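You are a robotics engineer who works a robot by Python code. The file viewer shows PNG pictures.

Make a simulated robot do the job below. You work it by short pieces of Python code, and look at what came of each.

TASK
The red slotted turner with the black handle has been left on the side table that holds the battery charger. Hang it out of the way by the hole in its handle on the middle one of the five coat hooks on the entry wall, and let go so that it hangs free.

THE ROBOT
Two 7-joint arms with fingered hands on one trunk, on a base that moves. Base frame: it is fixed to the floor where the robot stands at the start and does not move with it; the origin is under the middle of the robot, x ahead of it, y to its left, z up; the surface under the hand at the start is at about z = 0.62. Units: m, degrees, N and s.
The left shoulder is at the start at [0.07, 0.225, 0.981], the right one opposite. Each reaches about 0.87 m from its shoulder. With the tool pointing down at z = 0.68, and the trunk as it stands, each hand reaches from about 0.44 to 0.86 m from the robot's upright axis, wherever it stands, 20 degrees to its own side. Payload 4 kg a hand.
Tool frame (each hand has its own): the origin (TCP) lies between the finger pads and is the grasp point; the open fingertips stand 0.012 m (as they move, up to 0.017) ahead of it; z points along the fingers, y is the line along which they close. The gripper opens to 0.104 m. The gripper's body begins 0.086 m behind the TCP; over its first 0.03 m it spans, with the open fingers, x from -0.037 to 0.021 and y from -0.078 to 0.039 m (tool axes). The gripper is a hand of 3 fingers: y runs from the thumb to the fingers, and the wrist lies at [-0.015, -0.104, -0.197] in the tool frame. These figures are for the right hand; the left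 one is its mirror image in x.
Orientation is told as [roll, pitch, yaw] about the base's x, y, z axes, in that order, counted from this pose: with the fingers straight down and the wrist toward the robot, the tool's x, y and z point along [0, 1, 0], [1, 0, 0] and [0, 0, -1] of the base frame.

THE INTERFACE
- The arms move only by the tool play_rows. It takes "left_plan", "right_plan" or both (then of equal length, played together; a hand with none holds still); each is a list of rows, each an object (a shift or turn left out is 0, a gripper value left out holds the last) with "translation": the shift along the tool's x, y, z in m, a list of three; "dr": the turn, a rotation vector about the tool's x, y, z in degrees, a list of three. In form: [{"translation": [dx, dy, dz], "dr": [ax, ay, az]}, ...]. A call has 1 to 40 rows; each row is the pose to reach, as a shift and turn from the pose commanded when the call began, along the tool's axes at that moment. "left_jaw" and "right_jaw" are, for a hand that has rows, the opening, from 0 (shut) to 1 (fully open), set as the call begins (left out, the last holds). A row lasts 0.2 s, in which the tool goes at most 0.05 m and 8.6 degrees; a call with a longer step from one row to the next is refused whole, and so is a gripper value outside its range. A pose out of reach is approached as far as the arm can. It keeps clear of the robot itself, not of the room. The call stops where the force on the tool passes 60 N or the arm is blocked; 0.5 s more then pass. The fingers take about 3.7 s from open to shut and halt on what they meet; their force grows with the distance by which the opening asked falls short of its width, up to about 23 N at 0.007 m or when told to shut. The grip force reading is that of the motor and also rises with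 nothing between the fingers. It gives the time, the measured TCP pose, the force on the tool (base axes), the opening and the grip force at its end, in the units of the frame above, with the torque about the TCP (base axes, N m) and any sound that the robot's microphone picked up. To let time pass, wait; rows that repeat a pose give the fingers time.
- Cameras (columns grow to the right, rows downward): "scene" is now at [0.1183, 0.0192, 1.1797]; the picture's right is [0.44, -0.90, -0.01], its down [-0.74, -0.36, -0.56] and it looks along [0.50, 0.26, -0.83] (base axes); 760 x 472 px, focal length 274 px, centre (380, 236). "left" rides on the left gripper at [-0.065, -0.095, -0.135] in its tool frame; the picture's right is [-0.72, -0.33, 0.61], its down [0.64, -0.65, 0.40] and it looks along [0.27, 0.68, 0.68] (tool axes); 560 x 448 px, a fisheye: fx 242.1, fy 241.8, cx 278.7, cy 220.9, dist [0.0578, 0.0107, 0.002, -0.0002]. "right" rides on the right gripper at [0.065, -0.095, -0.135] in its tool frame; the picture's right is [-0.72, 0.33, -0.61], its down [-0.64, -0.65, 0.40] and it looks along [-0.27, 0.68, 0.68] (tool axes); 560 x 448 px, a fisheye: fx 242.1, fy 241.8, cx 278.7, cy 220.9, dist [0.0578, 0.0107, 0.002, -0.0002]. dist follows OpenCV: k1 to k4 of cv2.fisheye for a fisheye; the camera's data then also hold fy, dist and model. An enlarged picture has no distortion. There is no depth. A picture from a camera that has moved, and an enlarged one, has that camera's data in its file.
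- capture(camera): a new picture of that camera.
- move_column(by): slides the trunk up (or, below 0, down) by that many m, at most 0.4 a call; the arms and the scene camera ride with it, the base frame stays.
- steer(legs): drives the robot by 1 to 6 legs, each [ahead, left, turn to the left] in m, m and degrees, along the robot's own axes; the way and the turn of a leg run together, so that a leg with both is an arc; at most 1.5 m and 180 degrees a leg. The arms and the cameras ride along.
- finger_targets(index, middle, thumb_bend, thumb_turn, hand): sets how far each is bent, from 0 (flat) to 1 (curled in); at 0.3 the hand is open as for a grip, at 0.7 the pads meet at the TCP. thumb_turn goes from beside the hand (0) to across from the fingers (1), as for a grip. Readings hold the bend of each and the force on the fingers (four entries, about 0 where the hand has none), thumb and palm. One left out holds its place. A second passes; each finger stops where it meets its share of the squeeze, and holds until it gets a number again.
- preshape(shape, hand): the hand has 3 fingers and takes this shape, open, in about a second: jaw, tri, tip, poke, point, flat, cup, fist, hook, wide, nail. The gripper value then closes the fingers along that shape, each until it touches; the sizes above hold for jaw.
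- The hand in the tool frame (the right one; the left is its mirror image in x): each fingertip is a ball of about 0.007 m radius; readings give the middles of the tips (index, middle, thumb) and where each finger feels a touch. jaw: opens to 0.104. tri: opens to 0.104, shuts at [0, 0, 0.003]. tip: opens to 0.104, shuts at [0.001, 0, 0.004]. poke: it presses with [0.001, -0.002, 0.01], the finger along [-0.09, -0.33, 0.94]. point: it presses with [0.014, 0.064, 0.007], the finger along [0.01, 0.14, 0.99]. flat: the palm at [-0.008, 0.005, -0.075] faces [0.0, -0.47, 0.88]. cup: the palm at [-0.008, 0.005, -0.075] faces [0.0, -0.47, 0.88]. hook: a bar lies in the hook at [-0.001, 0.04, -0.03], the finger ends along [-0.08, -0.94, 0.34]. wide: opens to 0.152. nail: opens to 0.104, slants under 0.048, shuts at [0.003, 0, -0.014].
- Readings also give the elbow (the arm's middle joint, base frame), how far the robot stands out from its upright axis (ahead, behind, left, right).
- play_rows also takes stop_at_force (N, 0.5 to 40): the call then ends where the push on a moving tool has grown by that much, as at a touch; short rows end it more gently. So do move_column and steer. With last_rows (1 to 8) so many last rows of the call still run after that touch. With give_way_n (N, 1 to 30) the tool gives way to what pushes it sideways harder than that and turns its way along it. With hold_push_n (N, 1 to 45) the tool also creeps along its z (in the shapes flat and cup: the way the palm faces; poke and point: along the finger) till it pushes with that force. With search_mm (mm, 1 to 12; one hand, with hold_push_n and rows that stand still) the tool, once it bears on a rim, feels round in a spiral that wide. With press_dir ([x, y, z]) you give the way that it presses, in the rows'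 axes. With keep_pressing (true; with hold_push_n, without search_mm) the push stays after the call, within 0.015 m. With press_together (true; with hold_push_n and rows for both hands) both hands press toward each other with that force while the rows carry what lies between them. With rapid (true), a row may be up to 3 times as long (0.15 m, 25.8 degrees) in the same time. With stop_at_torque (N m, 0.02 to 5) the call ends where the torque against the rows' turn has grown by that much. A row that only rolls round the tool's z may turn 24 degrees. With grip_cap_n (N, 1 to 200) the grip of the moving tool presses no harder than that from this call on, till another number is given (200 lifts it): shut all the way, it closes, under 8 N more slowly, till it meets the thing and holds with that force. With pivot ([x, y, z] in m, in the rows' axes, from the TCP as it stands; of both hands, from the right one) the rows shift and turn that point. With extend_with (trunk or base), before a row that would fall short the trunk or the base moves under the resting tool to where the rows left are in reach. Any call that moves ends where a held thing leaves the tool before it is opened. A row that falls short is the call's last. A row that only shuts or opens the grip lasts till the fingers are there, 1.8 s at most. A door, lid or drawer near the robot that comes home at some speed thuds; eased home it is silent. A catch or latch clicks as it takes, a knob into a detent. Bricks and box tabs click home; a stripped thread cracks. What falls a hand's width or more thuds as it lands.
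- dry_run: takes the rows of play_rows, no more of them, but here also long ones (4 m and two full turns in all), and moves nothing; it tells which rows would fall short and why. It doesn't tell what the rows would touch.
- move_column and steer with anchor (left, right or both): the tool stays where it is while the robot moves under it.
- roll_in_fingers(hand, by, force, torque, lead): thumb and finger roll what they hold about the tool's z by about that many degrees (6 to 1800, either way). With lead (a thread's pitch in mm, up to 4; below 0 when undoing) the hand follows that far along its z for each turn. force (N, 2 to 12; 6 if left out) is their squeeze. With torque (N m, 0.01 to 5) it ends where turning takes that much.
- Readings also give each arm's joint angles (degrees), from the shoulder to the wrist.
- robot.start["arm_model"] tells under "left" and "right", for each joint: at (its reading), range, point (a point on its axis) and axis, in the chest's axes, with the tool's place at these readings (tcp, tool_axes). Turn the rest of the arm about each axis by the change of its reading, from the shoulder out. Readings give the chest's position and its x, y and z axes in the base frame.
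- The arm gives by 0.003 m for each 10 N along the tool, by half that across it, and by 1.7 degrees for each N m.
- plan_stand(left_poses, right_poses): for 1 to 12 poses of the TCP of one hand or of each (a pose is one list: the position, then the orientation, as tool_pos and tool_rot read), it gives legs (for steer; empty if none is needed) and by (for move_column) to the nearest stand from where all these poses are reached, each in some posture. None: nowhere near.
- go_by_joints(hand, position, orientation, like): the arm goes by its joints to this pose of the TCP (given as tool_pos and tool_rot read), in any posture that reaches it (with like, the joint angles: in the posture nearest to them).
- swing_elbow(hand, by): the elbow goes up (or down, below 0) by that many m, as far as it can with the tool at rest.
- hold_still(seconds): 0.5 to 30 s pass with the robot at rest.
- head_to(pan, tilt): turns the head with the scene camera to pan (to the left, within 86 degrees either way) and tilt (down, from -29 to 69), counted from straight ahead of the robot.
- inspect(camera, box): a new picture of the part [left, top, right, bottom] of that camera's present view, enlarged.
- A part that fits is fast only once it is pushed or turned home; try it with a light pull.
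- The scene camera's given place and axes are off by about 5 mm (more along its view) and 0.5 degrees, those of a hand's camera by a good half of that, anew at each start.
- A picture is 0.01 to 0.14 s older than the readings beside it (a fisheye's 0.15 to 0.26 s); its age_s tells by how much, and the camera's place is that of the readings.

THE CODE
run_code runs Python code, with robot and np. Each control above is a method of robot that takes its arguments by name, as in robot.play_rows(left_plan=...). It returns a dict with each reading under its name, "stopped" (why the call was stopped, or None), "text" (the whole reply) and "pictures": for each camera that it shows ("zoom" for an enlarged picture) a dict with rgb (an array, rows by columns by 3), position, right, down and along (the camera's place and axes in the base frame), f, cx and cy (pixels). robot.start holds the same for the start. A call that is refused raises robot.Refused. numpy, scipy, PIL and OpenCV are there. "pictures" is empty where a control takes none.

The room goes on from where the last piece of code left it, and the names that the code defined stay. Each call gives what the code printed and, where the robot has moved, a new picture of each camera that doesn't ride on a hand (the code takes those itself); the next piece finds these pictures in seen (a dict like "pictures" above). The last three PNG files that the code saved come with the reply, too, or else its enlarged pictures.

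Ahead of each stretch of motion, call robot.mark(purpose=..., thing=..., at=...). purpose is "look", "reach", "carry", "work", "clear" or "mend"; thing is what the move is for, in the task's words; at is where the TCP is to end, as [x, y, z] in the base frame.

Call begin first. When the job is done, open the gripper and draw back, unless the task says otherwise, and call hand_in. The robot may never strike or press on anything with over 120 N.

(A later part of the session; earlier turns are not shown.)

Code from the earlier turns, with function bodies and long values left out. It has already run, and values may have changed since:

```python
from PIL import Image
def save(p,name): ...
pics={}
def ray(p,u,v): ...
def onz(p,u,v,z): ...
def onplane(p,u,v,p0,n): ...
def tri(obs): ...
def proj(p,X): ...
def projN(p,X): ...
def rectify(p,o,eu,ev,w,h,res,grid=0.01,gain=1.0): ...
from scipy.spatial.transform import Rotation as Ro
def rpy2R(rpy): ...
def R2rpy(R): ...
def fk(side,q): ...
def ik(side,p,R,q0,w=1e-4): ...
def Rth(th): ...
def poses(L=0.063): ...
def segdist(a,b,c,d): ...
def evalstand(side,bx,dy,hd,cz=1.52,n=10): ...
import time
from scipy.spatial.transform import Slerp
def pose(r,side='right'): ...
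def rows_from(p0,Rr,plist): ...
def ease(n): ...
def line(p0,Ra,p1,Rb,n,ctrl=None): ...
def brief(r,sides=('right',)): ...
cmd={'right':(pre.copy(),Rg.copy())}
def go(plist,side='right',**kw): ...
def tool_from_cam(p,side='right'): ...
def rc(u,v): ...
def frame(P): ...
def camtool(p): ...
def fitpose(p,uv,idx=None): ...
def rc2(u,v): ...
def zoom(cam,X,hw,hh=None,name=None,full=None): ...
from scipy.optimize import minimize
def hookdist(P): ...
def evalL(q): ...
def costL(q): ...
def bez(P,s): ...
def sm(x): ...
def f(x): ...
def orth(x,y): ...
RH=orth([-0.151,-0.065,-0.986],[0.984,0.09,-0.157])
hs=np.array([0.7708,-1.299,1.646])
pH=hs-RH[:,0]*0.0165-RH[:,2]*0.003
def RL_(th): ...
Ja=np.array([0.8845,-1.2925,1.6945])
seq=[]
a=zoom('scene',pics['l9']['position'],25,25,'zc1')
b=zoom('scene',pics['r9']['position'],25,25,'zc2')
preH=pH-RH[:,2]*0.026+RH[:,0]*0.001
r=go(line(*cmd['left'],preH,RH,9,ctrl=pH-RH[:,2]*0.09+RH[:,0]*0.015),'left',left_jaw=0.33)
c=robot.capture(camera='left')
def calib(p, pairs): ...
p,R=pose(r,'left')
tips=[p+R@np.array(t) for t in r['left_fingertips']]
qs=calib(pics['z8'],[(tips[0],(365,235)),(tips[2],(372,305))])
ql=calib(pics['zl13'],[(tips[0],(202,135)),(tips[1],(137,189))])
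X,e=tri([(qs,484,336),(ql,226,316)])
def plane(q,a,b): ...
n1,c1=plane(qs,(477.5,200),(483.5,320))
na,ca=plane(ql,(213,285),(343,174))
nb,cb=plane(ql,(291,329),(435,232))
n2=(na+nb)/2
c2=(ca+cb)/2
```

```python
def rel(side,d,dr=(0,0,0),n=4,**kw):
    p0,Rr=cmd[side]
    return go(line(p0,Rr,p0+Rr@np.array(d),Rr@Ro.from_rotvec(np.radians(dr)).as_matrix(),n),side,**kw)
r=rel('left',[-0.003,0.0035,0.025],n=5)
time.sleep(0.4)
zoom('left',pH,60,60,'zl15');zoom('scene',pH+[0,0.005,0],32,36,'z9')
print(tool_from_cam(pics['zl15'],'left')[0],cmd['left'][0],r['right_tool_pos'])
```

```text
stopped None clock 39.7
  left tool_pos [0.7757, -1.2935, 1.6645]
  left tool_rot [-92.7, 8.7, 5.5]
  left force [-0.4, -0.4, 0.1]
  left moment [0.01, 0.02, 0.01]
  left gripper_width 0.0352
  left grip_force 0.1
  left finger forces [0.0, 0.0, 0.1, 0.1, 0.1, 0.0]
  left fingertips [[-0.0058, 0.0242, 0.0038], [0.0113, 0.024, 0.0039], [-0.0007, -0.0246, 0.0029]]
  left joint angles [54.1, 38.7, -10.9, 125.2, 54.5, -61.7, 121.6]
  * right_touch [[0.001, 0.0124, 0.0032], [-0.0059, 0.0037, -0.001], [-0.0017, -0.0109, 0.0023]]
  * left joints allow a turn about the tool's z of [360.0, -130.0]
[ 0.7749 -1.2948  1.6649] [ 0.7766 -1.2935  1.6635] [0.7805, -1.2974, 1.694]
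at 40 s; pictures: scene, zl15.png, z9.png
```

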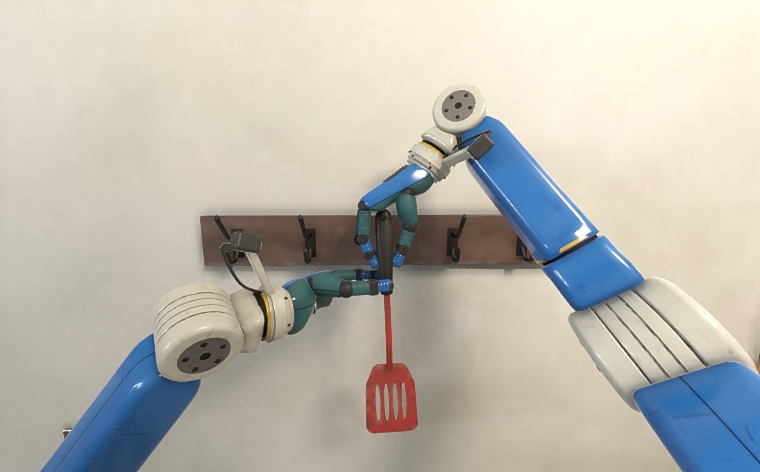

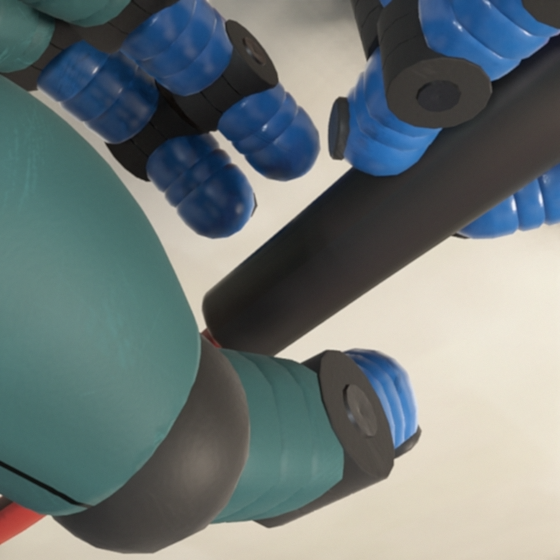

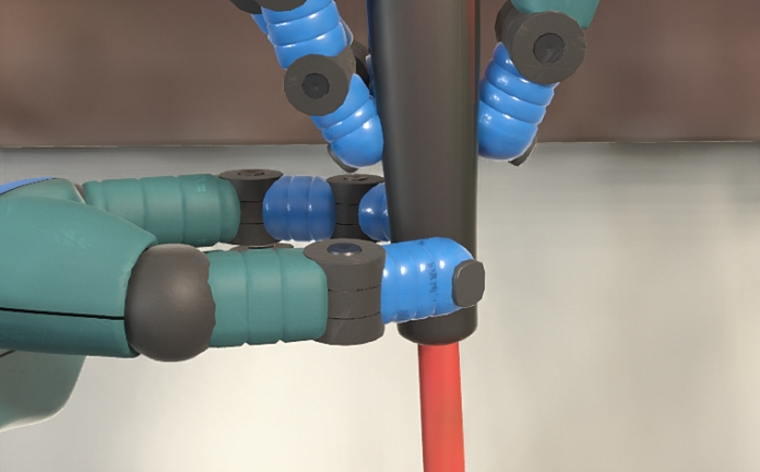

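```python
r=robot.play_rows(left_plan=[{'translation':[0,0,0]}],left_jaw=0);brief(r,('left','right'))
time.sleep(0.4)
zoom('left',pH,60,60,'zl16');zoom('scene',pH+[0,0.005,0],32,36,'z10')
```

```text
stopped None clock 41.9
  left tool_pos [0.776, -1.2933, 1.6642]
  left tool_rot [-92.7, 8.8, 5.6]
  left force [1.5, 0.8, 0.0]
  left moment [0.02, 0.0, 0.03]
  left gripper_width 0.0073
  left grip_force 22.9
  left finger forces [14.1, 7.5, 0.0, 0.1, 20.0, 0.0]
  left fingertips [[-0.0081, 0.0093, 0.0034], [0.0127, 0.0092, 0.0042], [-0.0017, -0.0121, 0.0024]]
  left joint angles [54.1, 38.7, -10.9, 125.2, 54.6, -61.8, 121.6]
  right tool_pos [0.7801, -1.2972, 1.6943]
  right tool_rot [0.2, 0.2, 89.9]
  right force [-0.9, -0.8, 0.0]
  right moment [0.01, -0.03, -0.02]
  right gripper_width 0.013
  right grip_force 22.3
  right finger forces [19.6, 4.2, 0.0, 0.1, 17.3, 0.0]
  right fingertips [[0.0014, 0.0163, 0.0041], [-0.0105, 0.005, -0.0003], [-0.0032, -0.0151, 0.0016]]
  right joint angles [104.3, 31.4, -26.4, 57.5, 101.0, -109.0, -25.8]
  * left_mean force [1.0, 0.21, -0.03]
  * left_touch [[-0.0076, 0.0048, 0.0038], [0.0121, 0.0037, 0.003], [-0.0008, -0.0077, 0.0029]]
  * right_mean force [-0.87, -0.26, -0.69]
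  * right_touch [[0.0014, 0.0126, 0.0036], [-0.0063, 0.0039, -0.0006], [-0.0023, -0.0096, 0.002]]
  * left joints allow a turn about the tool's z of [360.0, -90.0]
at 42 s; pictures: scene, zl16.png, z10.png
```

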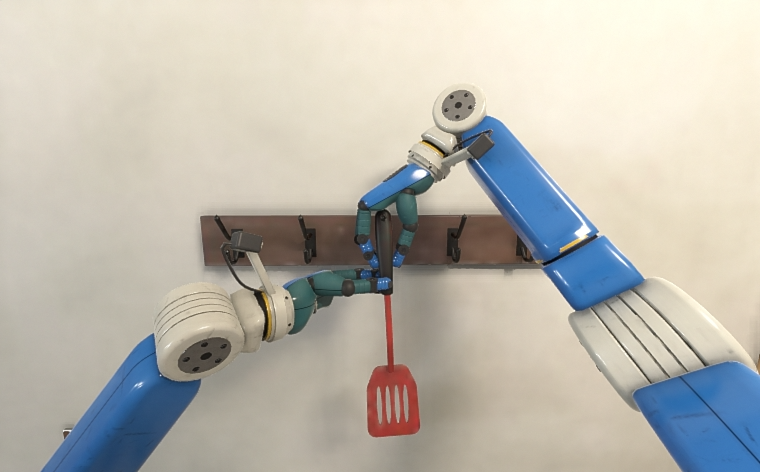

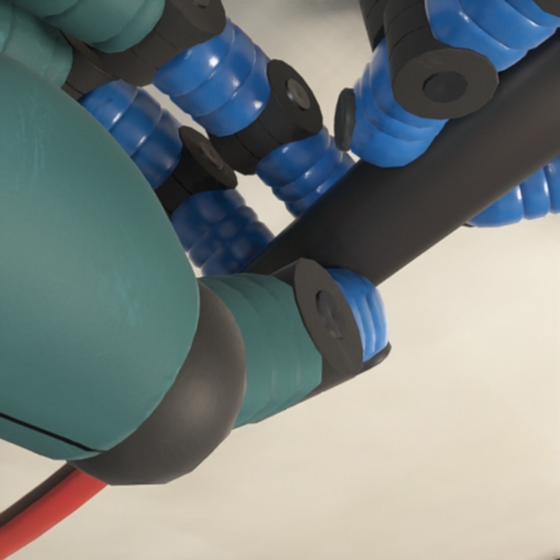

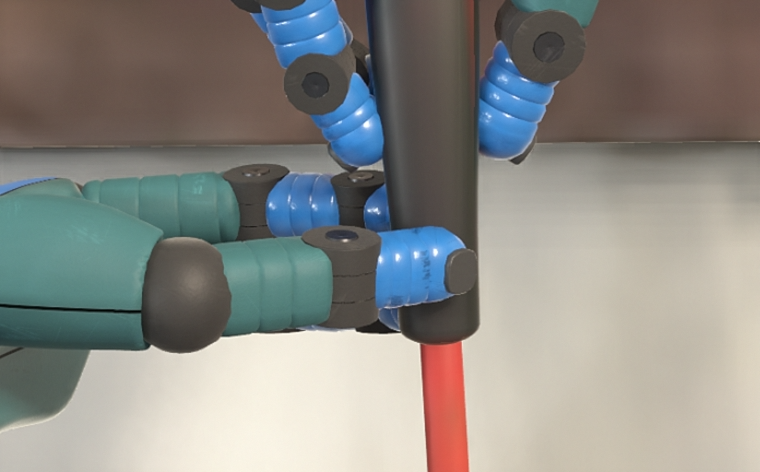

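```python
p0,Rr=cmd['right']
park=np.array([0.78,-1.50,1.555]);Rp=rpy2R([-10,0,80])
N=16
slp=Slerp([0,1],Ro.from_matrix([Rr,Rp]))
from scipy.interpolate import PchipInterpolator
way=PchipInterpolator([0,2,5,8,12,16],[p0,p0+[-0.004,0,0.018],p0+[-0.05,-0.002,0.03],p0+[-0.065,-0.06,0.02],p0+[-0.035,-0.165,-0.07],park])
PRk=[(way(i),slp(float(np.clip((i-6)/(N-6),0,1))).as_matrix()) for i in range(1,N+1)]
print(robot.dry_run(right_plan=rows_from(p0,Rr,PRk))['text'])
robot.mark(purpose='mend',thing='red slotted turner',at=park.tolist())
r=robot.play_rows(right_plan=[{'translation':[0,0,0]}],right_jaw=0.6);brief(r,('left','right'))
time.sleep(0.3)
zoom('scene',pH+[0,0.005,0.03],50,55,'z11')
```

```text
every row is in reach
right fingertips at the last pose, as now bent (base frame): [[0.781, -1.486, 1.552], [0.79, -1.499, 1.558], [0.779, -1.518, 1.555]]
stopped None clock 43.3
  left tool_pos [0.7757, -1.2934, 1.6643]
  left tool_rot [-92.7, 8.7, 5.5]
  left force [-0.1, 0.5, -0.7]
  left moment [0.03, 0.01, -0.01]
  left gripper_width 0.0073
  left grip_force 23.2
  left finger forces [12.7, 8.8, 0.0, 0.0, 21.6, 0.1]
  left fingertips [[-0.0089, 0.0074, 0.0033], [0.0101, 0.0092, 0.0039], [0.0003, -0.0127, 0.0021]]
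  left joint angles [54.1, 38.7, -10.9, 125.2, 54.6, -61.7, 121.6]
  right tool_pos [0.7804, -1.2972, 1.6942]
  right tool_rot [0.2, 0.1, 89.9]
  right force [-0.4, 0.0, 0.2]
  right moment [0.03, -0.01, 0.03]
  right gripper_width 0.061
  right grip_force 0.0
  right finger forces [0.0, 0.1, 0.0, 0.1, 0.0, 0.0]
  right fingertips [[0.0053, 0.0375, 0.0044], [-0.0113, 0.0381, 0.0048], [0.0004, -0.0405, 0.0032]]
  right joint angles [104.3, 31.4, -26.4, 57.5, 101.0, -109.0, -25.8]
  * left_mean force [0.2, 0.18, 0.19]
  * left_touch [[-0.0087, 0.0041, 0.0042], [0.0099, 0.0044, 0.0041], [-0.0012, -0.008, 0.0031]]
  * right_mean force [-0.57, -0.12, -0.05]
  * right joints allow a turn about the tool's z of [160.0, -20.0]
at 43 s; pictures: scene, z11.png
```

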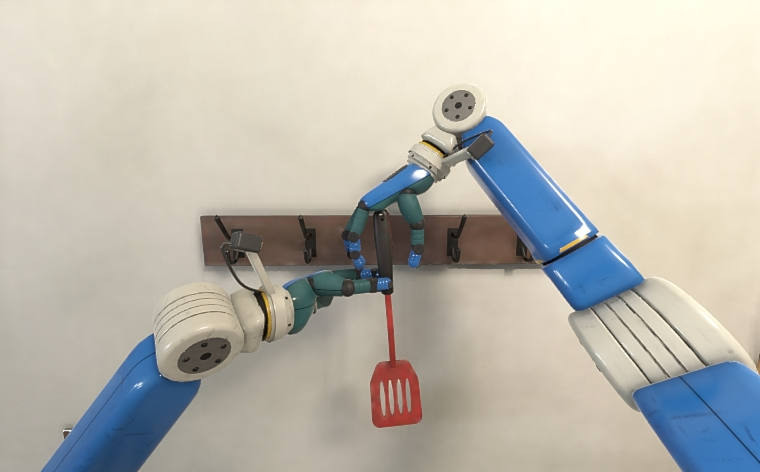

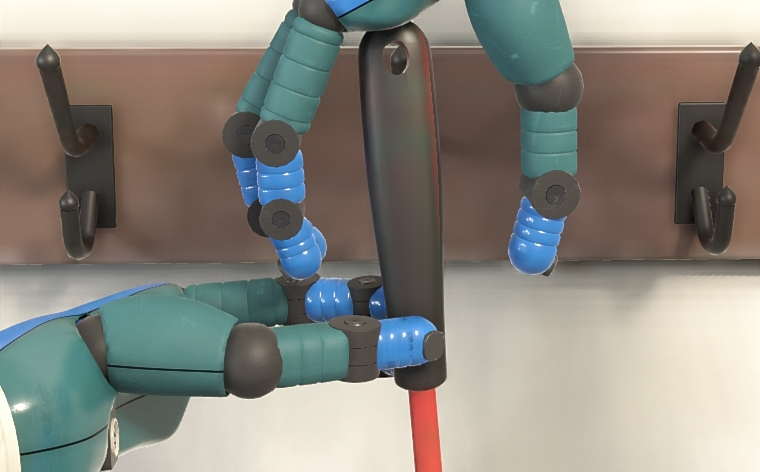

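```python
r=go(PRk);brief(r,('left',))
time.sleep(0.4)
c=robot.capture(camera='right');pics['r17']=c['pictures']['right']
c=robot.capture(camera='left');pics['l17']=c['pictures']['left']
Image.fromarray(np.hstack([pics['r17']['rgb'],pics['l17']['rgb']])).save('rl.png')
p,R=pose(r,'left');hw=p+R@np.array([-0.092,0,0])
zoom('left',hw,40,40,'zl17');zoom('scene',hw+[0,0,-0.04],45,50,'z12')
pics['z13']=zoom('scene',[0.78,-1.32,1.50],45,50)
```

```text
stopped None clock 47.0
  right tool_pos [0.779, -1.5043, 1.5554]
  right tool_rot [-9.7, -0.1, 79.9]
  right force [-0.1, -0.2, -0.2]
  right moment [0.01, -0.02, 0.02]
  right gripper_width 0.0612
  right grip_force 0.0
  right finger forces [0.1, 0.1, 0.1, 0.0, 0.1, 0.1]
  right fingertips [[0.0058, 0.0382, 0.0043], [-0.0113, 0.0381, 0.0048], [0.0004, -0.0405, 0.0032]]
  right joint angles [70.6, 68.8, -25.1, 96.3, 110.1, -92.0, -32.8]
  * left_touch [[-0.0062, 0.0076, 0.0036], [0.0105, 0.0033, 0.0027], [-0.0043, -0.0075, 0.0035]]
  * right joints allow a turn about the tool's z of [230.0, -120.0]
stopped None clock 47.0
  left tool_pos [0.775, -1.2958, 1.6644]
  left tool_rot [-92.6, 8.8, 5.5]
  left force [-0.1, 0.4, -0.6]
  left moment [0.0, -0.01, 0.02]
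  left gripper_width 0.0065
  left grip_force 22.6
  left finger forces [15.0, 5.7, 0.0, 0.0, 20.2, 0.0]
  left fingertips [[-0.0053, 0.0109, 0.004], [0.0106, 0.0068, 0.003], [-0.0054, -0.0101, 0.0028]]
  left joint angles [54.4, 38.7, -10.9, 125.0, 54.6, -61.8, 121.6]
  * left_touch [[-0.0062, 0.0076, 0.0036], [0.0105, 0.0033, 0.0027], [-0.0043, -0.0075, 0.0035]]
  * right joints allow a turn about the tool's z of [230.0, -120.0]
at 47 s; pictures: scene, rl.png, zl17.png, z12.png
```

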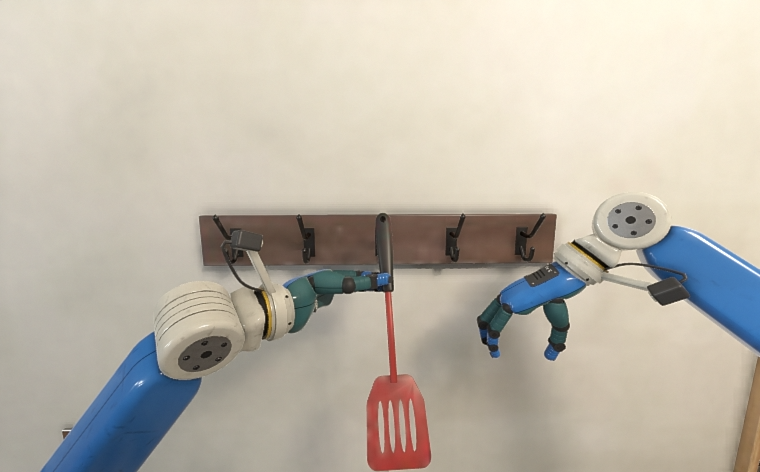

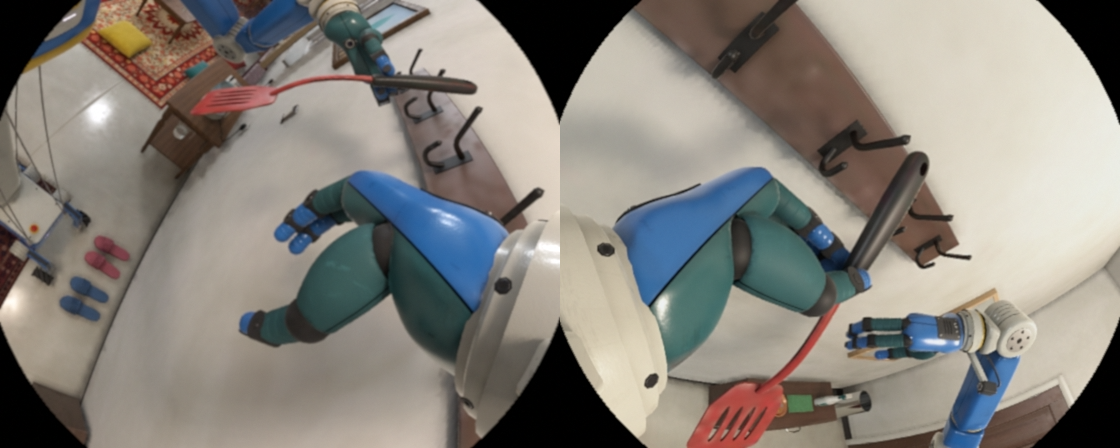

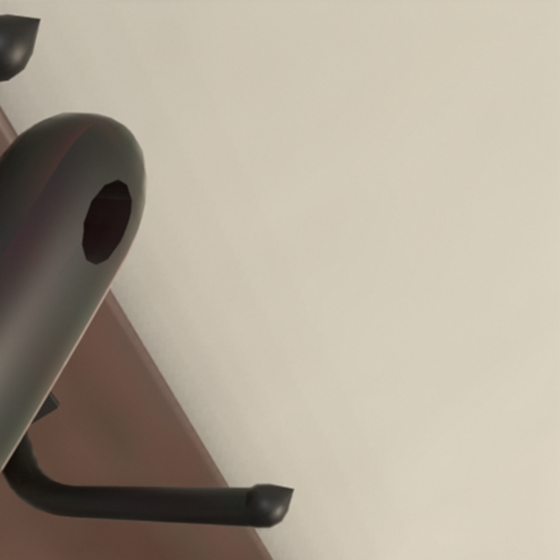

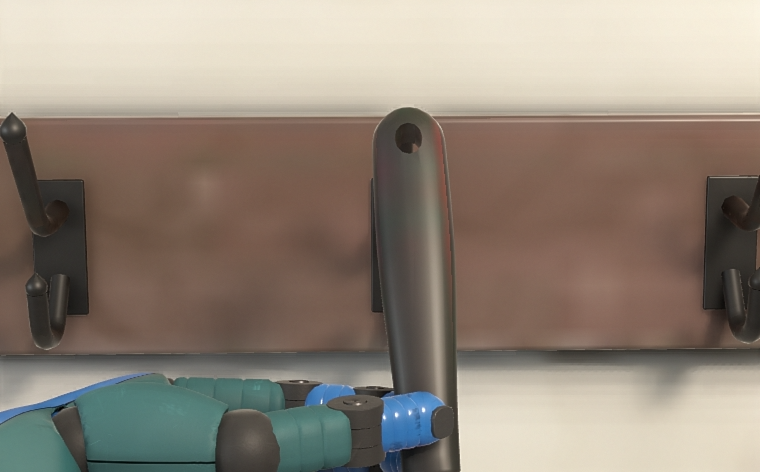

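```python
print(r['left_bend'])
time.sleep(2.0)
c=robot.inspect(camera='left',box=[280,140,400,300]);pics['zl18']=c['pictures']['zoom'];save(pics['zl18'],'zl18.png')
a=zoom('left',hw,40,40)
Image.fromarray(np.hstack([pics['zl17']['rgb'],a['rgb']])).save('cmp.png')
c=robot.inspect(camera='right',box=[350,40,490,120]);pics['zr18']=c['pictures']['zoom'];save(pics['zr18'],'zr18.png')
```

```text
[0.67, 0.7, 0.66, 1.0]
at 47 s; pictures: zl18.png, cmp.png, zr18.png
```

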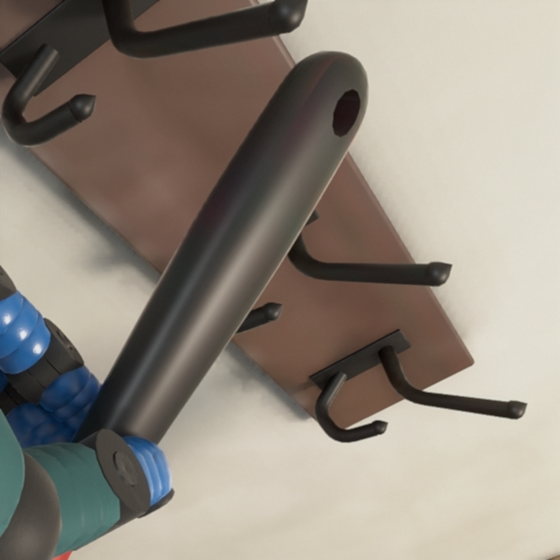

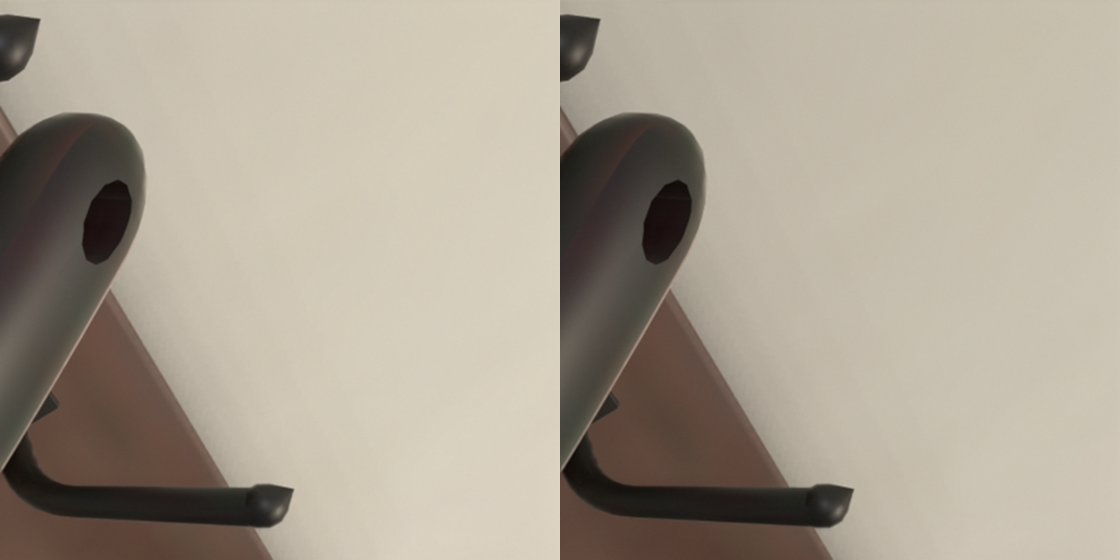

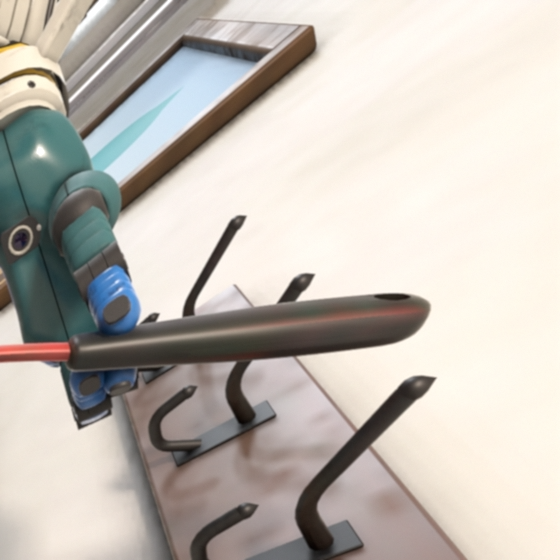

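```python
Ja=np.array([0.8865,-1.2930,1.6925])
RW=Ro.from_euler('z',1.9,degrees=True).as_matrix()
def HK(u,y,v): return Ja+RW@np.array([-u,y,v])/1000   # u out from the J's tip, v up, mm
def toHK(X): a=RW.T@(X-Ja)*1000; return np.array([-a[0],a[1],a[2]])
Ua=HK(22.5,0,62.9)
ql=calib(pics['zl18'],[(Ja,(96,97)),(Ua,(309,-2))])
qr=calib(pics['zr18'],[(Ja,(199,386)),(Ua,(315,273))])
qs=calib(pics['z12'],[(HK(0,138.5,0),(36,271)),(HK(0,-138.5,0),(758,268))])
H,e=tri([(ql,346,113),(qr,392,296),(qs,408,138)]);print('hole top',H,e)
p,R=pose(r,'left');print('tool',R.T@(H-p))
print('thumb',tri([(ql,145,470),(qr,118,310),(qs,428,418)]),p+R@np.array(r['left_fingertips'][2]))
a=zoom('scene',[0.74,-1.31,1.475],45,50,'z13')
c=robot.inspect(camera='right',box=[185,70,290,125]);pics['zr19']=c['pictures']['zoom'];save(pics['zr19'],'zr19.png')
```

```text
shift [[ 0.43    0.9844 -0.8053]
 [ 0.9798  0.9425 -2.8585]]
shift [[ 55.3192 -26.921    1.4932]
 [ 51.5545 -25.6873  18.4525]]
shift [[0.7522 2.0017 6.7453]
 [2.1261 2.8063 6.9046]]
hole top [ 0.8659 -1.316   1.7515] [0.0161 0.0159 0.0207]
tool [-0.0982  0.0742  0.0333]
thumb (array([ 0.8   , -1.3177,  1.6682]), array([0.023 , 0.0273, 0.0168])) [ 0.7662 -1.2992  1.6714]
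at 47 s; pictures: z13.png, zr19.png
```

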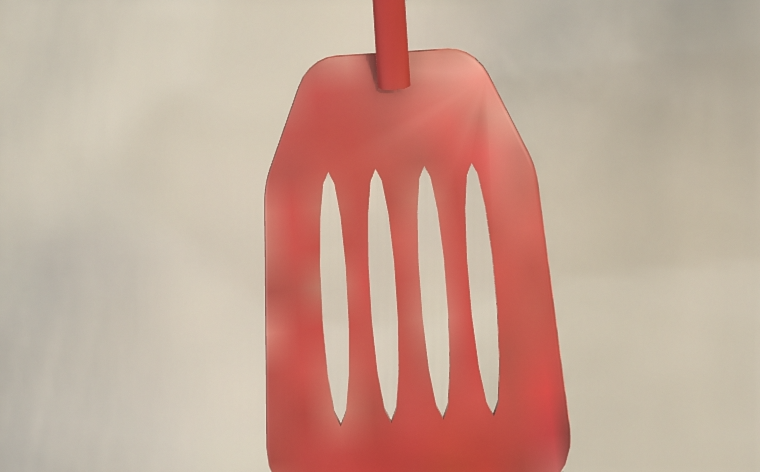

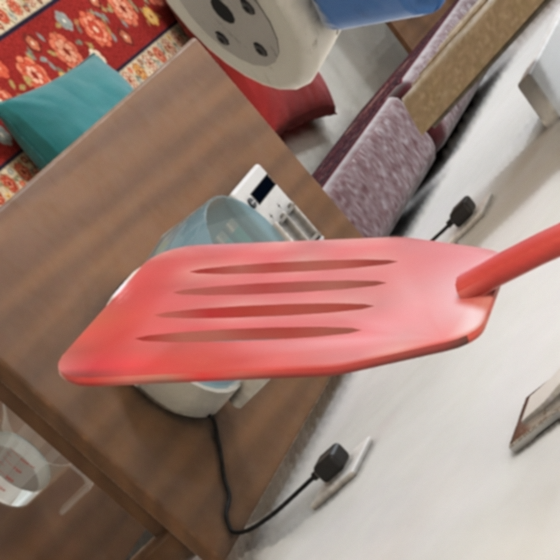

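```python
qr=calib(pics['zr18'],[(Ja,(258,504)),(Ua,(436,377))]);shR=qr['position']-pics['zr18']['position']
shS=qs['position']-pics['z12']['position']
H,e=tri([(ql,346,113),(qr,392,296),(qs,408,138)]);print('hole top',H,e)
print('tool',R.T@(H-p))
print('thumb',tri([(ql,145,470),(qr,118,310),(qs,428,418)]),p+R@np.array(r['left_fingertips'][2]))
def sh(p,s): q=dict(p);q['position']=p['position']+s;return q
S13=[(328,172),(375,169),(424,166),(471,163),(341,426),(391,422),(442,419),(493,416)]
R19=[(396,262),(386,283),(373,306),(360,329),(190,271),(172,292),(155,315),(136,338)]
P=np.array([tri([(sh(pics['z13'],shS),*a),(sh(pics['zr19'],shR),*b)])[0] for a,b in zip(S13,R19)]);print(P)
F=frame(P);print('blade frame\n',F,'\nin tool\n',R.T@F)
ax=P.mean(0)-H;print('hole->blade',F.T@ax)
Hs=onplane(qr,72,352,H,F[:,1]);Hc=onplane(qr,392,320,H,F[:,1]);He=onplane(qr,431,310,H,F[:,1])
print(F.T@(Hs-H),F.T@(Hc-H),F.T@(He-H))
im=rectify(qr,H-F[:,0]*0.02-F[:,2]*0.01,F[:,0],F[:,2],0.14,0.04,0.0001,grid=0.005,gain=1.3);Image.fromarray(im).save('side.png')
```

```text
shift [[-2.4575  2.0299 -3.2482]
 [-1.6742  2.1477 -3.6215]]
hole top [ 0.8212 -1.2963  1.7474] [0.0008 0.0013 0.0018]
tool [-0.0887  0.0327  0.0089]
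thumb (array([ 0.7646, -1.3017,  1.6711]), array([0.0002, 0.001 , 0.0009])) [ 0.7662 -1.2992  1.6714]
[[ 0.7029 -1.2932  1.5313]
 [ 0.7035 -1.3056  1.5319]
 [ 0.7038 -1.3186  1.5325]
 [ 0.7042 -1.3311  1.5331]
 [ 0.671  -1.2971  1.4878]
 [ 0.6715 -1.3095  1.4882]
 [ 0.6721 -1.3221  1.4886]
 [ 0.6725 -1.3347  1.4892]]
blade frame
 [[-0.5867 -0.0444  0.8086]
 [-0.0691  0.9976  0.0047]
 [-0.8068 -0.0531 -0.5884]] 
in tool
 [[ 0.8873 -0.0007  0.4611]
 [-0.4603  0.0589  0.8858]
 [-0.0278 -0.9983  0.052 ]]
hole->blade [0.2708 0.0008 0.0314]
[ 0.1105 -0.      0.0127] [-0.0036  0.      0.0085] [-0.0147  0.      0.006 ]
at 47 s; pictures: side.png
```

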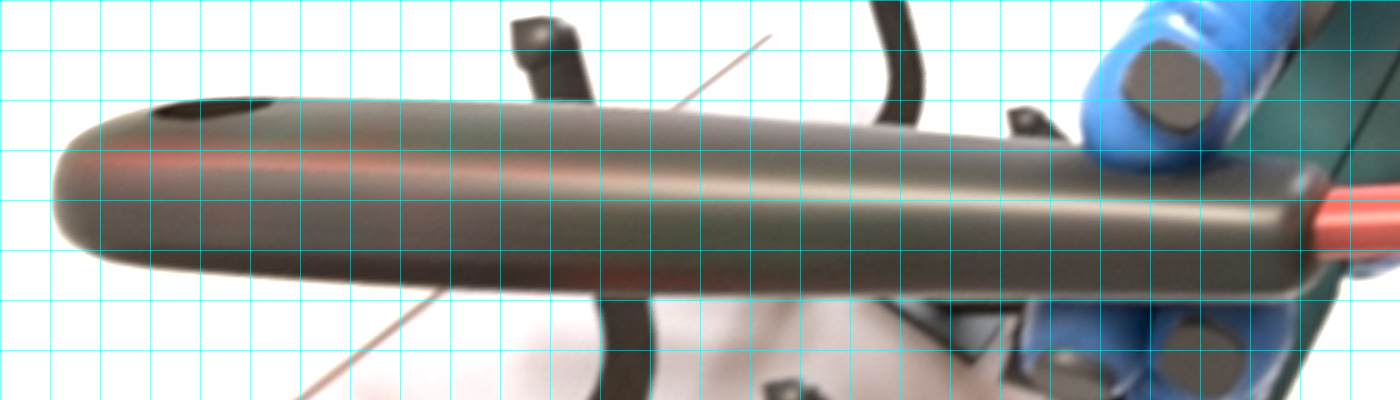

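```python
r=robot.hold_still(seconds=0.5);brief(r,('left',));print(r['left_bend'])
c=robot.inspect(camera='right',box=[350,40,490,120]);pics['zr20']=c['pictures']['zoom']
c=robot.inspect(camera='left',box=[280,140,400,300]);pics['zl20']=c['pictures']['zoom']
Image.fromarray(np.hstack([pics['zr20']['rgb'],pics['zl20']['rgb']])).save('cmp.png')
c=robot.inspect(camera='right',box=[360,50,415,105]);save(c['pictures']['zoom'],'grip.png')
```

```text
stopped None clock 47.5
  left tool_pos [0.7748, -1.2956, 1.6645]
  left tool_rot [-92.6, 8.8, 5.5]
  left force [-0.4, -0.2, -0.5]
  left moment [0.0, 0.02, -0.01]
  left gripper_width 0.006
  left grip_force 22.7
  left finger forces [15.0, 6.5, 0.1, 0.0, 20.2, 0.0]
  left fingertips [[-0.0019, 0.008, 0.0038], [0.0113, 0.0093, 0.0041], [0.0032, -0.0132, 0.0023]]
  left joint angles [54.4, 38.7, -10.9, 125.1, 54.6, -61.8, 121.6]
  * left_mean force [0.22, 0.22, 0.12]
  * left_touch [[-0.0012, 0.0044, 0.0037], [0.0098, 0.0039, 0.0041], [0.0036, -0.0078, 0.0028]]
  * right_mean force [0.12, 0.39, 0.1]
[0.7, 0.69, 0.65, 1.0]
at 48 s; pictures: scene, cmp.png, grip.png
```

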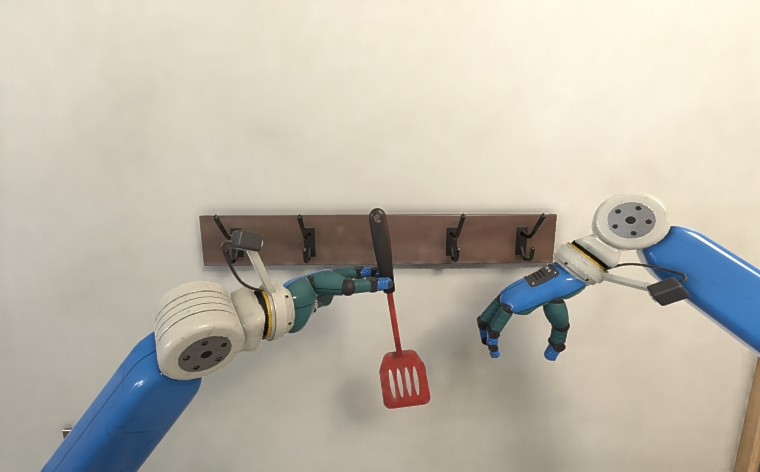

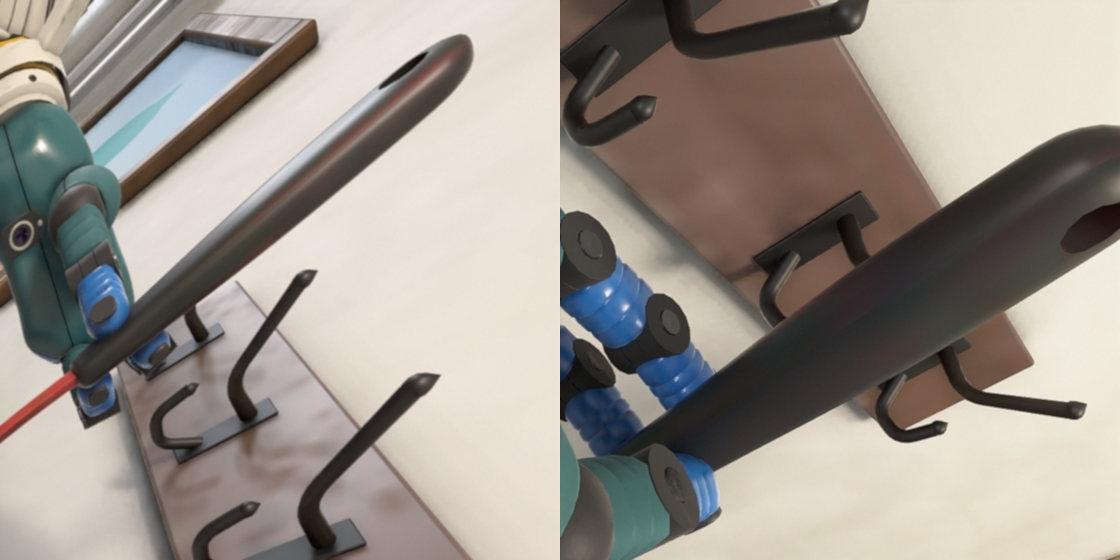

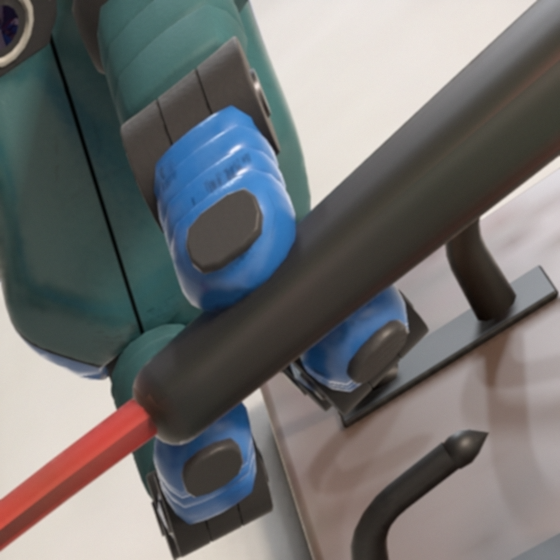

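```python
robot.mark(purpose='mend',thing='red slotted turner',at=r['left_tool_pos'])
r=robot.play_rows(left_plan=[{'translation':[0,0,0]}]*4,grip_cap_n=11);brief(r,('left',));print(r['left_bend'])
a=robot.inspect(camera='right',box=[350,30,490,120])['pictures']['zoom']
b=robot.inspect(camera='right',box=[360,50,415,105])['pictures']['zoom']
Image.fromarray(np.hstack([a['rgb'],b['rgb']])).save('cmp.png')
```

```text
stopped None clock 49.5
  left tool_pos [0.7766, -1.2948, 1.6644]
  left tool_rot [-92.6, 8.8, 5.5]
  left force [-0.1, -0.1, 0.1]
  left moment [0.04, -0.01, 0.02]
  left gripper_width 0.0074
  left grip_force 10.7
  left finger forces [6.3, 3.4, 0.1, 0.0, 9.6, 0.0]
  left fingertips [[-0.005, 0.0099, 0.0035], [0.0113, 0.0093, 0.0041], [-0.0002, -0.013, 0.0032]]
  left joint angles [54.2, 38.9, -10.7, 125.0, 54.9, -61.7, 121.4]
  * left_mean force [0.09, -0.05, -0.05]
  * left_touch [[-0.0058, 0.0043, 0.0029], [0.0099, 0.0034, 0.0045], [0.0006, -0.0082, 0.0045]]
  * right_mean force [0.02, 0.08, 0.18]
  * left joints allow a turn about the tool's z of [360.0, -130.0]
[0.69, 0.69, 0.66, 1.0]
at 50 s; pictures: scene, cmp.png
```

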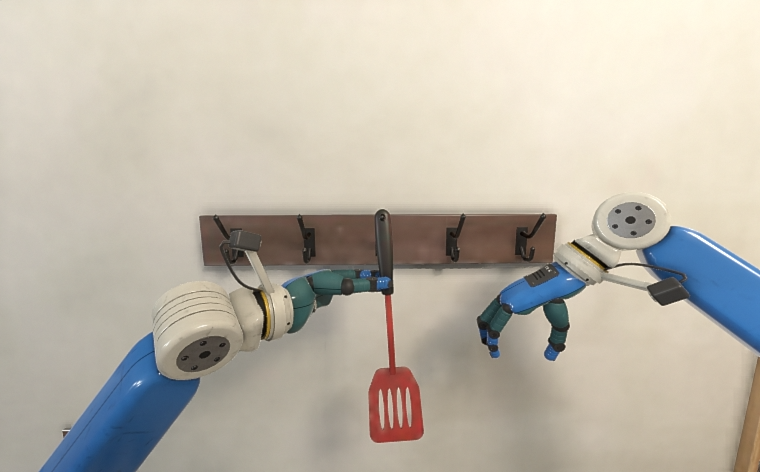

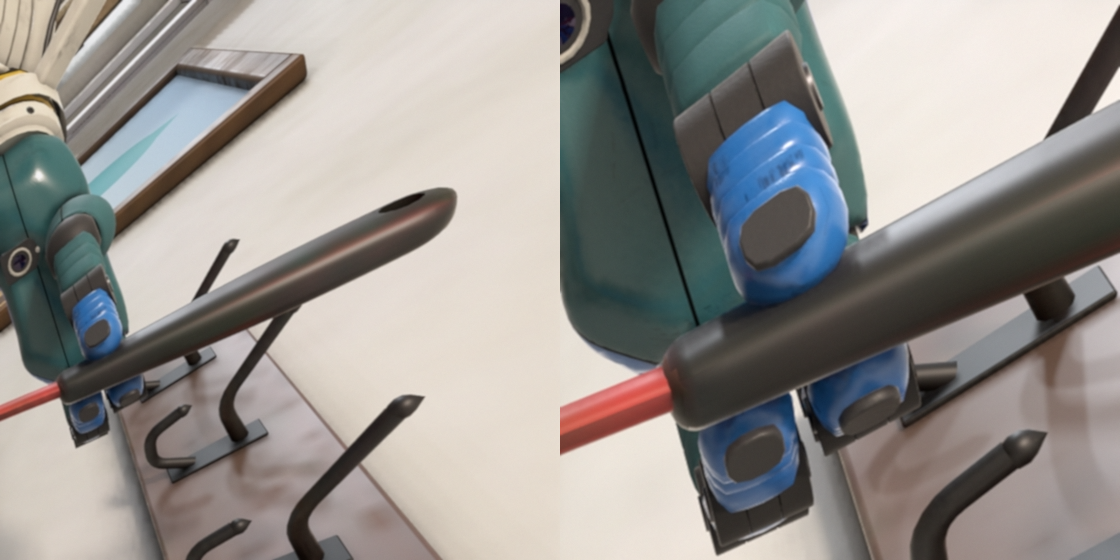

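```python
r=robot.hold_still(seconds=0.5);brief(r,('left',))
a2=robot.inspect(camera='right',box=[350,30,490,120])['pictures']['zoom'];pics['zr21']=a2
Image.fromarray(np.hstack([a2['rgb'],a['rgb']])).save('cmp.png')
c=robot.inspect(camera='left',box=[260,120,430,300]);pics['zl21']=c['pictures']['zoom'];save(pics['zl21'],'zl21.png')
c=robot.inspect(camera='scene',box=[290,200,480,450]);pics['z21']=c['pictures']['zoom'];save(pics['z21'],'z21.png')
```

```text
stopped None clock 50.0
  left tool_pos [0.7768, -1.2948, 1.6643]
  left tool_rot [-92.6, 8.8, 5.5]
  left force [-1.5, -0.3, -0.8]
  left moment [0.01, -0.03, 0.01]
  left gripper_width 0.0074
  left grip_force 10.8
  left finger forces [6.4, 3.4, 0.1, 0.1, 9.6, 0.0]
  left fingertips [[-0.005, 0.0099, 0.0035], [0.0113, 0.0093, 0.0041], [-0.0002, -0.013, 0.0032]]
  left joint angles [54.2, 38.9, -10.7, 125.0, 54.9, -61.7, 121.4]
  * left_mean force [0.22, -0.1, -0.03]
  * left_touch [[-0.0057, 0.005, 0.0041], [0.0105, 0.0028, 0.0056], [0.0004, -0.0082, 0.004]]
  * right_mean force [0.29, 0.04, 0.14]
at 50 s; pictures: scene, cmp.png, zl21.png, z21.png
```

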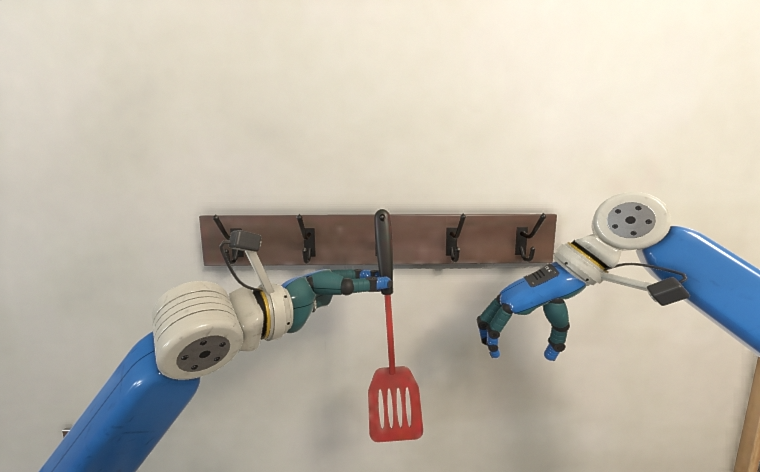

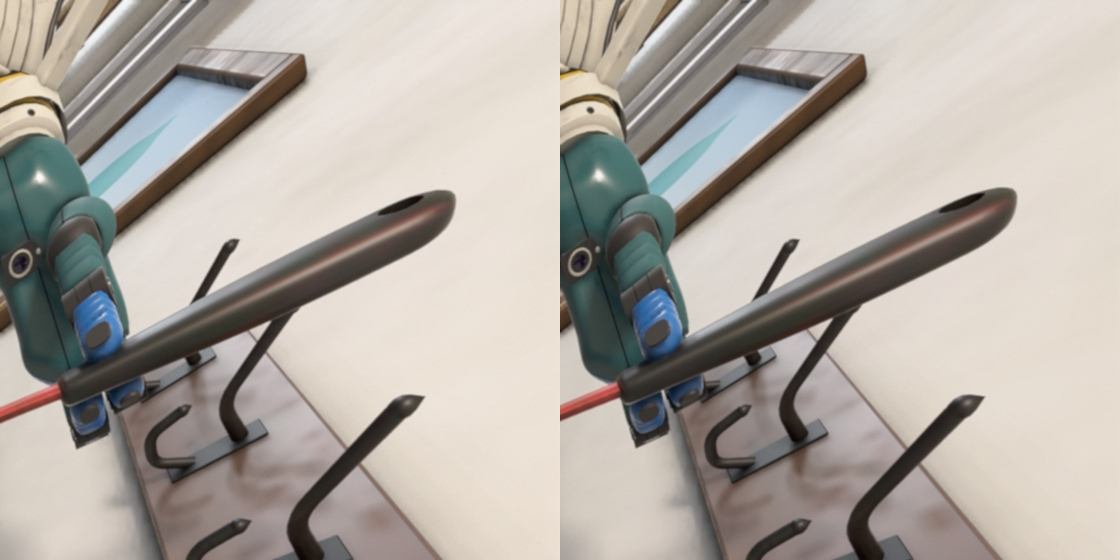

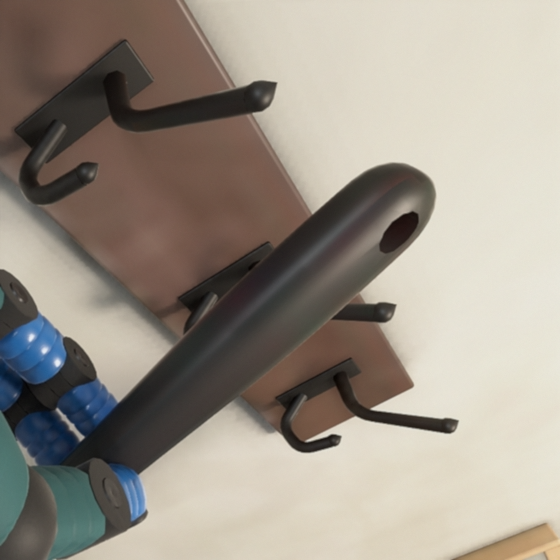

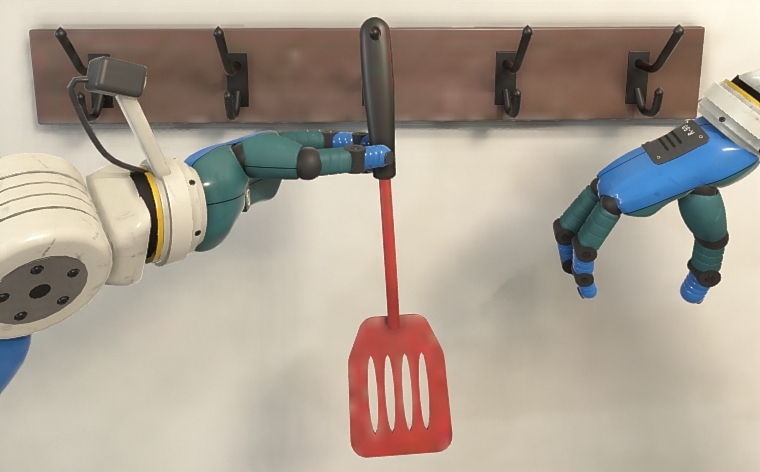

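```python
c=robot.inspect(camera='scene',box=[350,358,440,448]);pics['z22']=c['pictures']['zoom'];save(pics['z22'],'z22.png')
c=robot.inspect(camera='right',box=[185,100,310,190]);pics['zr22']=c['pictures']['zoom'];save(pics['zr22'],'zr22.png')
c=robot.inspect(camera='scene',box=[340,205,430,297]);pics['z23']=c['pictures']['zoom'];save(pics['z23'],'z23.png')
```

```text
at 50 s; pictures: z22.png, zr22.png, z23.png
```

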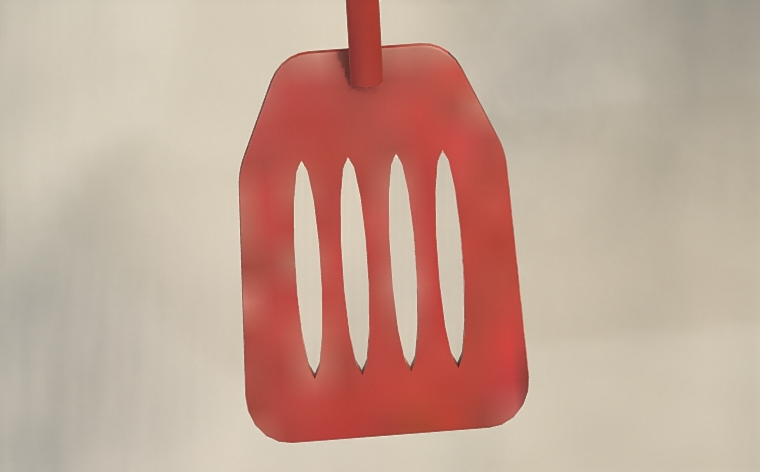

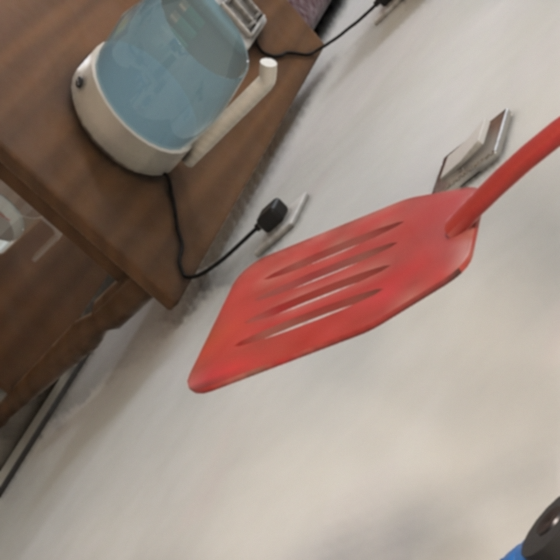

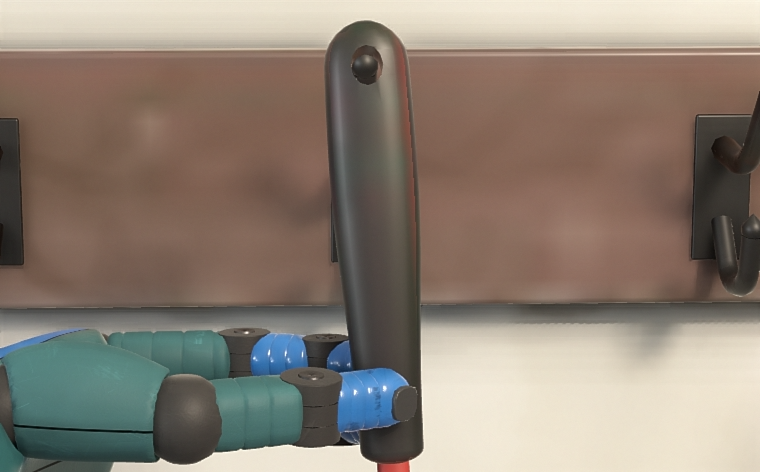

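```python
ql=calib(pics['zl21'],[(Ja,(98,164)),(Ua,(278,82))])
qr=calib(pics['zr21'],[(Ja,(251,520)),(Ua,(425,396))]);shR=qr['position']-pics['zr21']['position']
qs=calib(pics['z23'],[(HK(0,-138.5,0),(753,214)),(Ua,(366,48))]);shS=qs['position']-pics['z23']['position']
H,e=tri([(ql,399,233),(qr,400,205),(qs,367,65)]);print('hole top',H,e)
S=[(301,161),(348,157),(396,154),(442,150),(315,379),(362,376),(411,372),(458,368)]
Rr_=[(403,223),(396,243),(389,265),(381,289),(266,279),(255,300),(246,322),(236,346)]
P=np.array([tri([(sh(pics['z22'],shS),*a),(sh(pics['zr22'],shR),*b)])[0] for a,b in zip(S,Rr_)])
F=frame(P);p,R=pose(r,'left');print(F)
Fh=F@Ro.from_euler('y',-1.8,degrees=True).as_matrix()   # handle frame: x to blade, z through the hole
Hc=H+Fh[:,2]*0.0075
TR=R.T@Fh;Th=R.T@(Hc-p);print('handle frame in tool\n',TR,'hole centre',Th)
# 2D model, mm, u out from the apex, v up
from scipy.interpolate import splprep,splev
def toUV(a): a=np.array(a,float);return np.c_[a[:,0]-45.7,36.5-a[:,1]]
Jc=toUV([(5.5,46.5),(10.5,53.5),(15.5,60.5),(20,65.3),(25.5,67.2),(33,66.2),(39,63.7),(42.5,59.3),(43.9,53.5),(44.8,47.5),(45.6,41.5)])
Uc=toUV([(5,18.7),(15,19.8),(26,21.2),(33,20.3),(39,17.3),(44,12.2),(54,0),(68,-17)])
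def dense(C,n=200): t,_=splprep(C.T,s=0,k=2);return np.array(splev(np.linspace(0,1,n),t)).T
Jd=dense(Jc);Ud=dense(Uc)
def sect():
    a=np.linspace(-13.5,-5.4,14);ht=7.7*(1-(np.clip(-a-1,0,12.5)/12.5)**2.2)**(1/2.2)
    end=np.vstack([np.c_[a,ht],np.c_[a,-ht],np.c_[np.full(13,-5.4),np.linspace(-7.2,7.2,13)]])
    a=np.linspace(5.4,40,20);body=np.vstack([np.c_[a,a*0+8],np.c_[a,a*0-8],np.c_[np.full(15,5.4),np.linspace(-8,8,15)]])
    return np.vstack([end,body])
SEC=sect()
def place(u,v,th):
    c,s=np.cos(np.radians(th)),np.sin(np.radians(th));return np.array([u,v])+SEC[:,:1]*np.array([c,-s])+SEC[:,1:]*np.array([s,c])
def clear(u,v,th):
    P=place(u,v,th)
    return min(np.linalg.norm(P[:,None]-Jd[None],axis=2).min()-3.75,np.linalg.norm(P[:,None]-Ud[None],axis=2).min()-4.3)
for v in (8,6,4,2,0,-4,-8,-12,-16):
    s=minimize(lambda x:-clear(x[0],v,x[1])+2e-4*(x[1]-5)**2,[1,5],method='Nelder-Mead');print(v,s.x.round(1),round(clear(s.x[0],v,s.x[1]),2))
x0=[-1.5,-17]
for th in (15,25,35,45,55,65,75,82,90):
    s=minimize(lambda x:-clear(x[0],x[1],th),x0,method='Nelder-Mead');x0=s.x;print('th',th,s.x.round(1),round(-s.fun,2))
```

```text
shift [[ 1.0517  2.3387 -1.8944]
 [ 2.1082  2.2645 -4.4211]]
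shift [[-1.2353  1.2261 -4.5686]
 [-0.1152  1.6477 -5.3851]]
shift [[2.3235 3.6594 6.6708]
 [0.6451 3.5595 8.6249]]
hole top [ 0.7871 -1.2945  1.755 ] [0.0009 0.0009 0.0008]
[[-0.2551 -0.034   0.9663]
 [-0.0673  0.9976  0.0173]
 [-0.9646 -0.0606 -0.2568]]
handle frame in tool
 [[ 0.9969  0.0052  0.0784]
 [-0.0785  0.0703  0.9944]
 [-0.0004 -0.9975  0.0705]] hole centre [-0.0905  0.0038  0.0053]
8 [1.5171e+15 1.5479e+09] 1517077463992155.2
6 [2.1 1.7] 1.39
4 [ 3.2 19.2] 1.98
2 [0.8 7.1] 1.65
0 [0.6 7.4] 1.65
-4 [0.  7.6] 1.65
-8 [-0.5  7.9] 1.64
-12 [-1.1  8.3] 1.61
-16 [-1.8 12.1] 1.31
th 15 [ -2.2 -17.4] 1.08
th 25 [ -3.5 -20.5] 0.47
th 35 [ -5. -23.] 0.12
th 45 [ -6.9 -25.2] 0.03
th 55 [ -9. -27.] 0.2
th 65 [-11.1 -28.2] 0.5
th 75 [-13.5 -29. ] 0.75
th 82 [-15.2 -29.4] 0.7
th 90 [-17.2 -29.6] 0.51
at 50 s; pictures: none, as the robot has not moved
```

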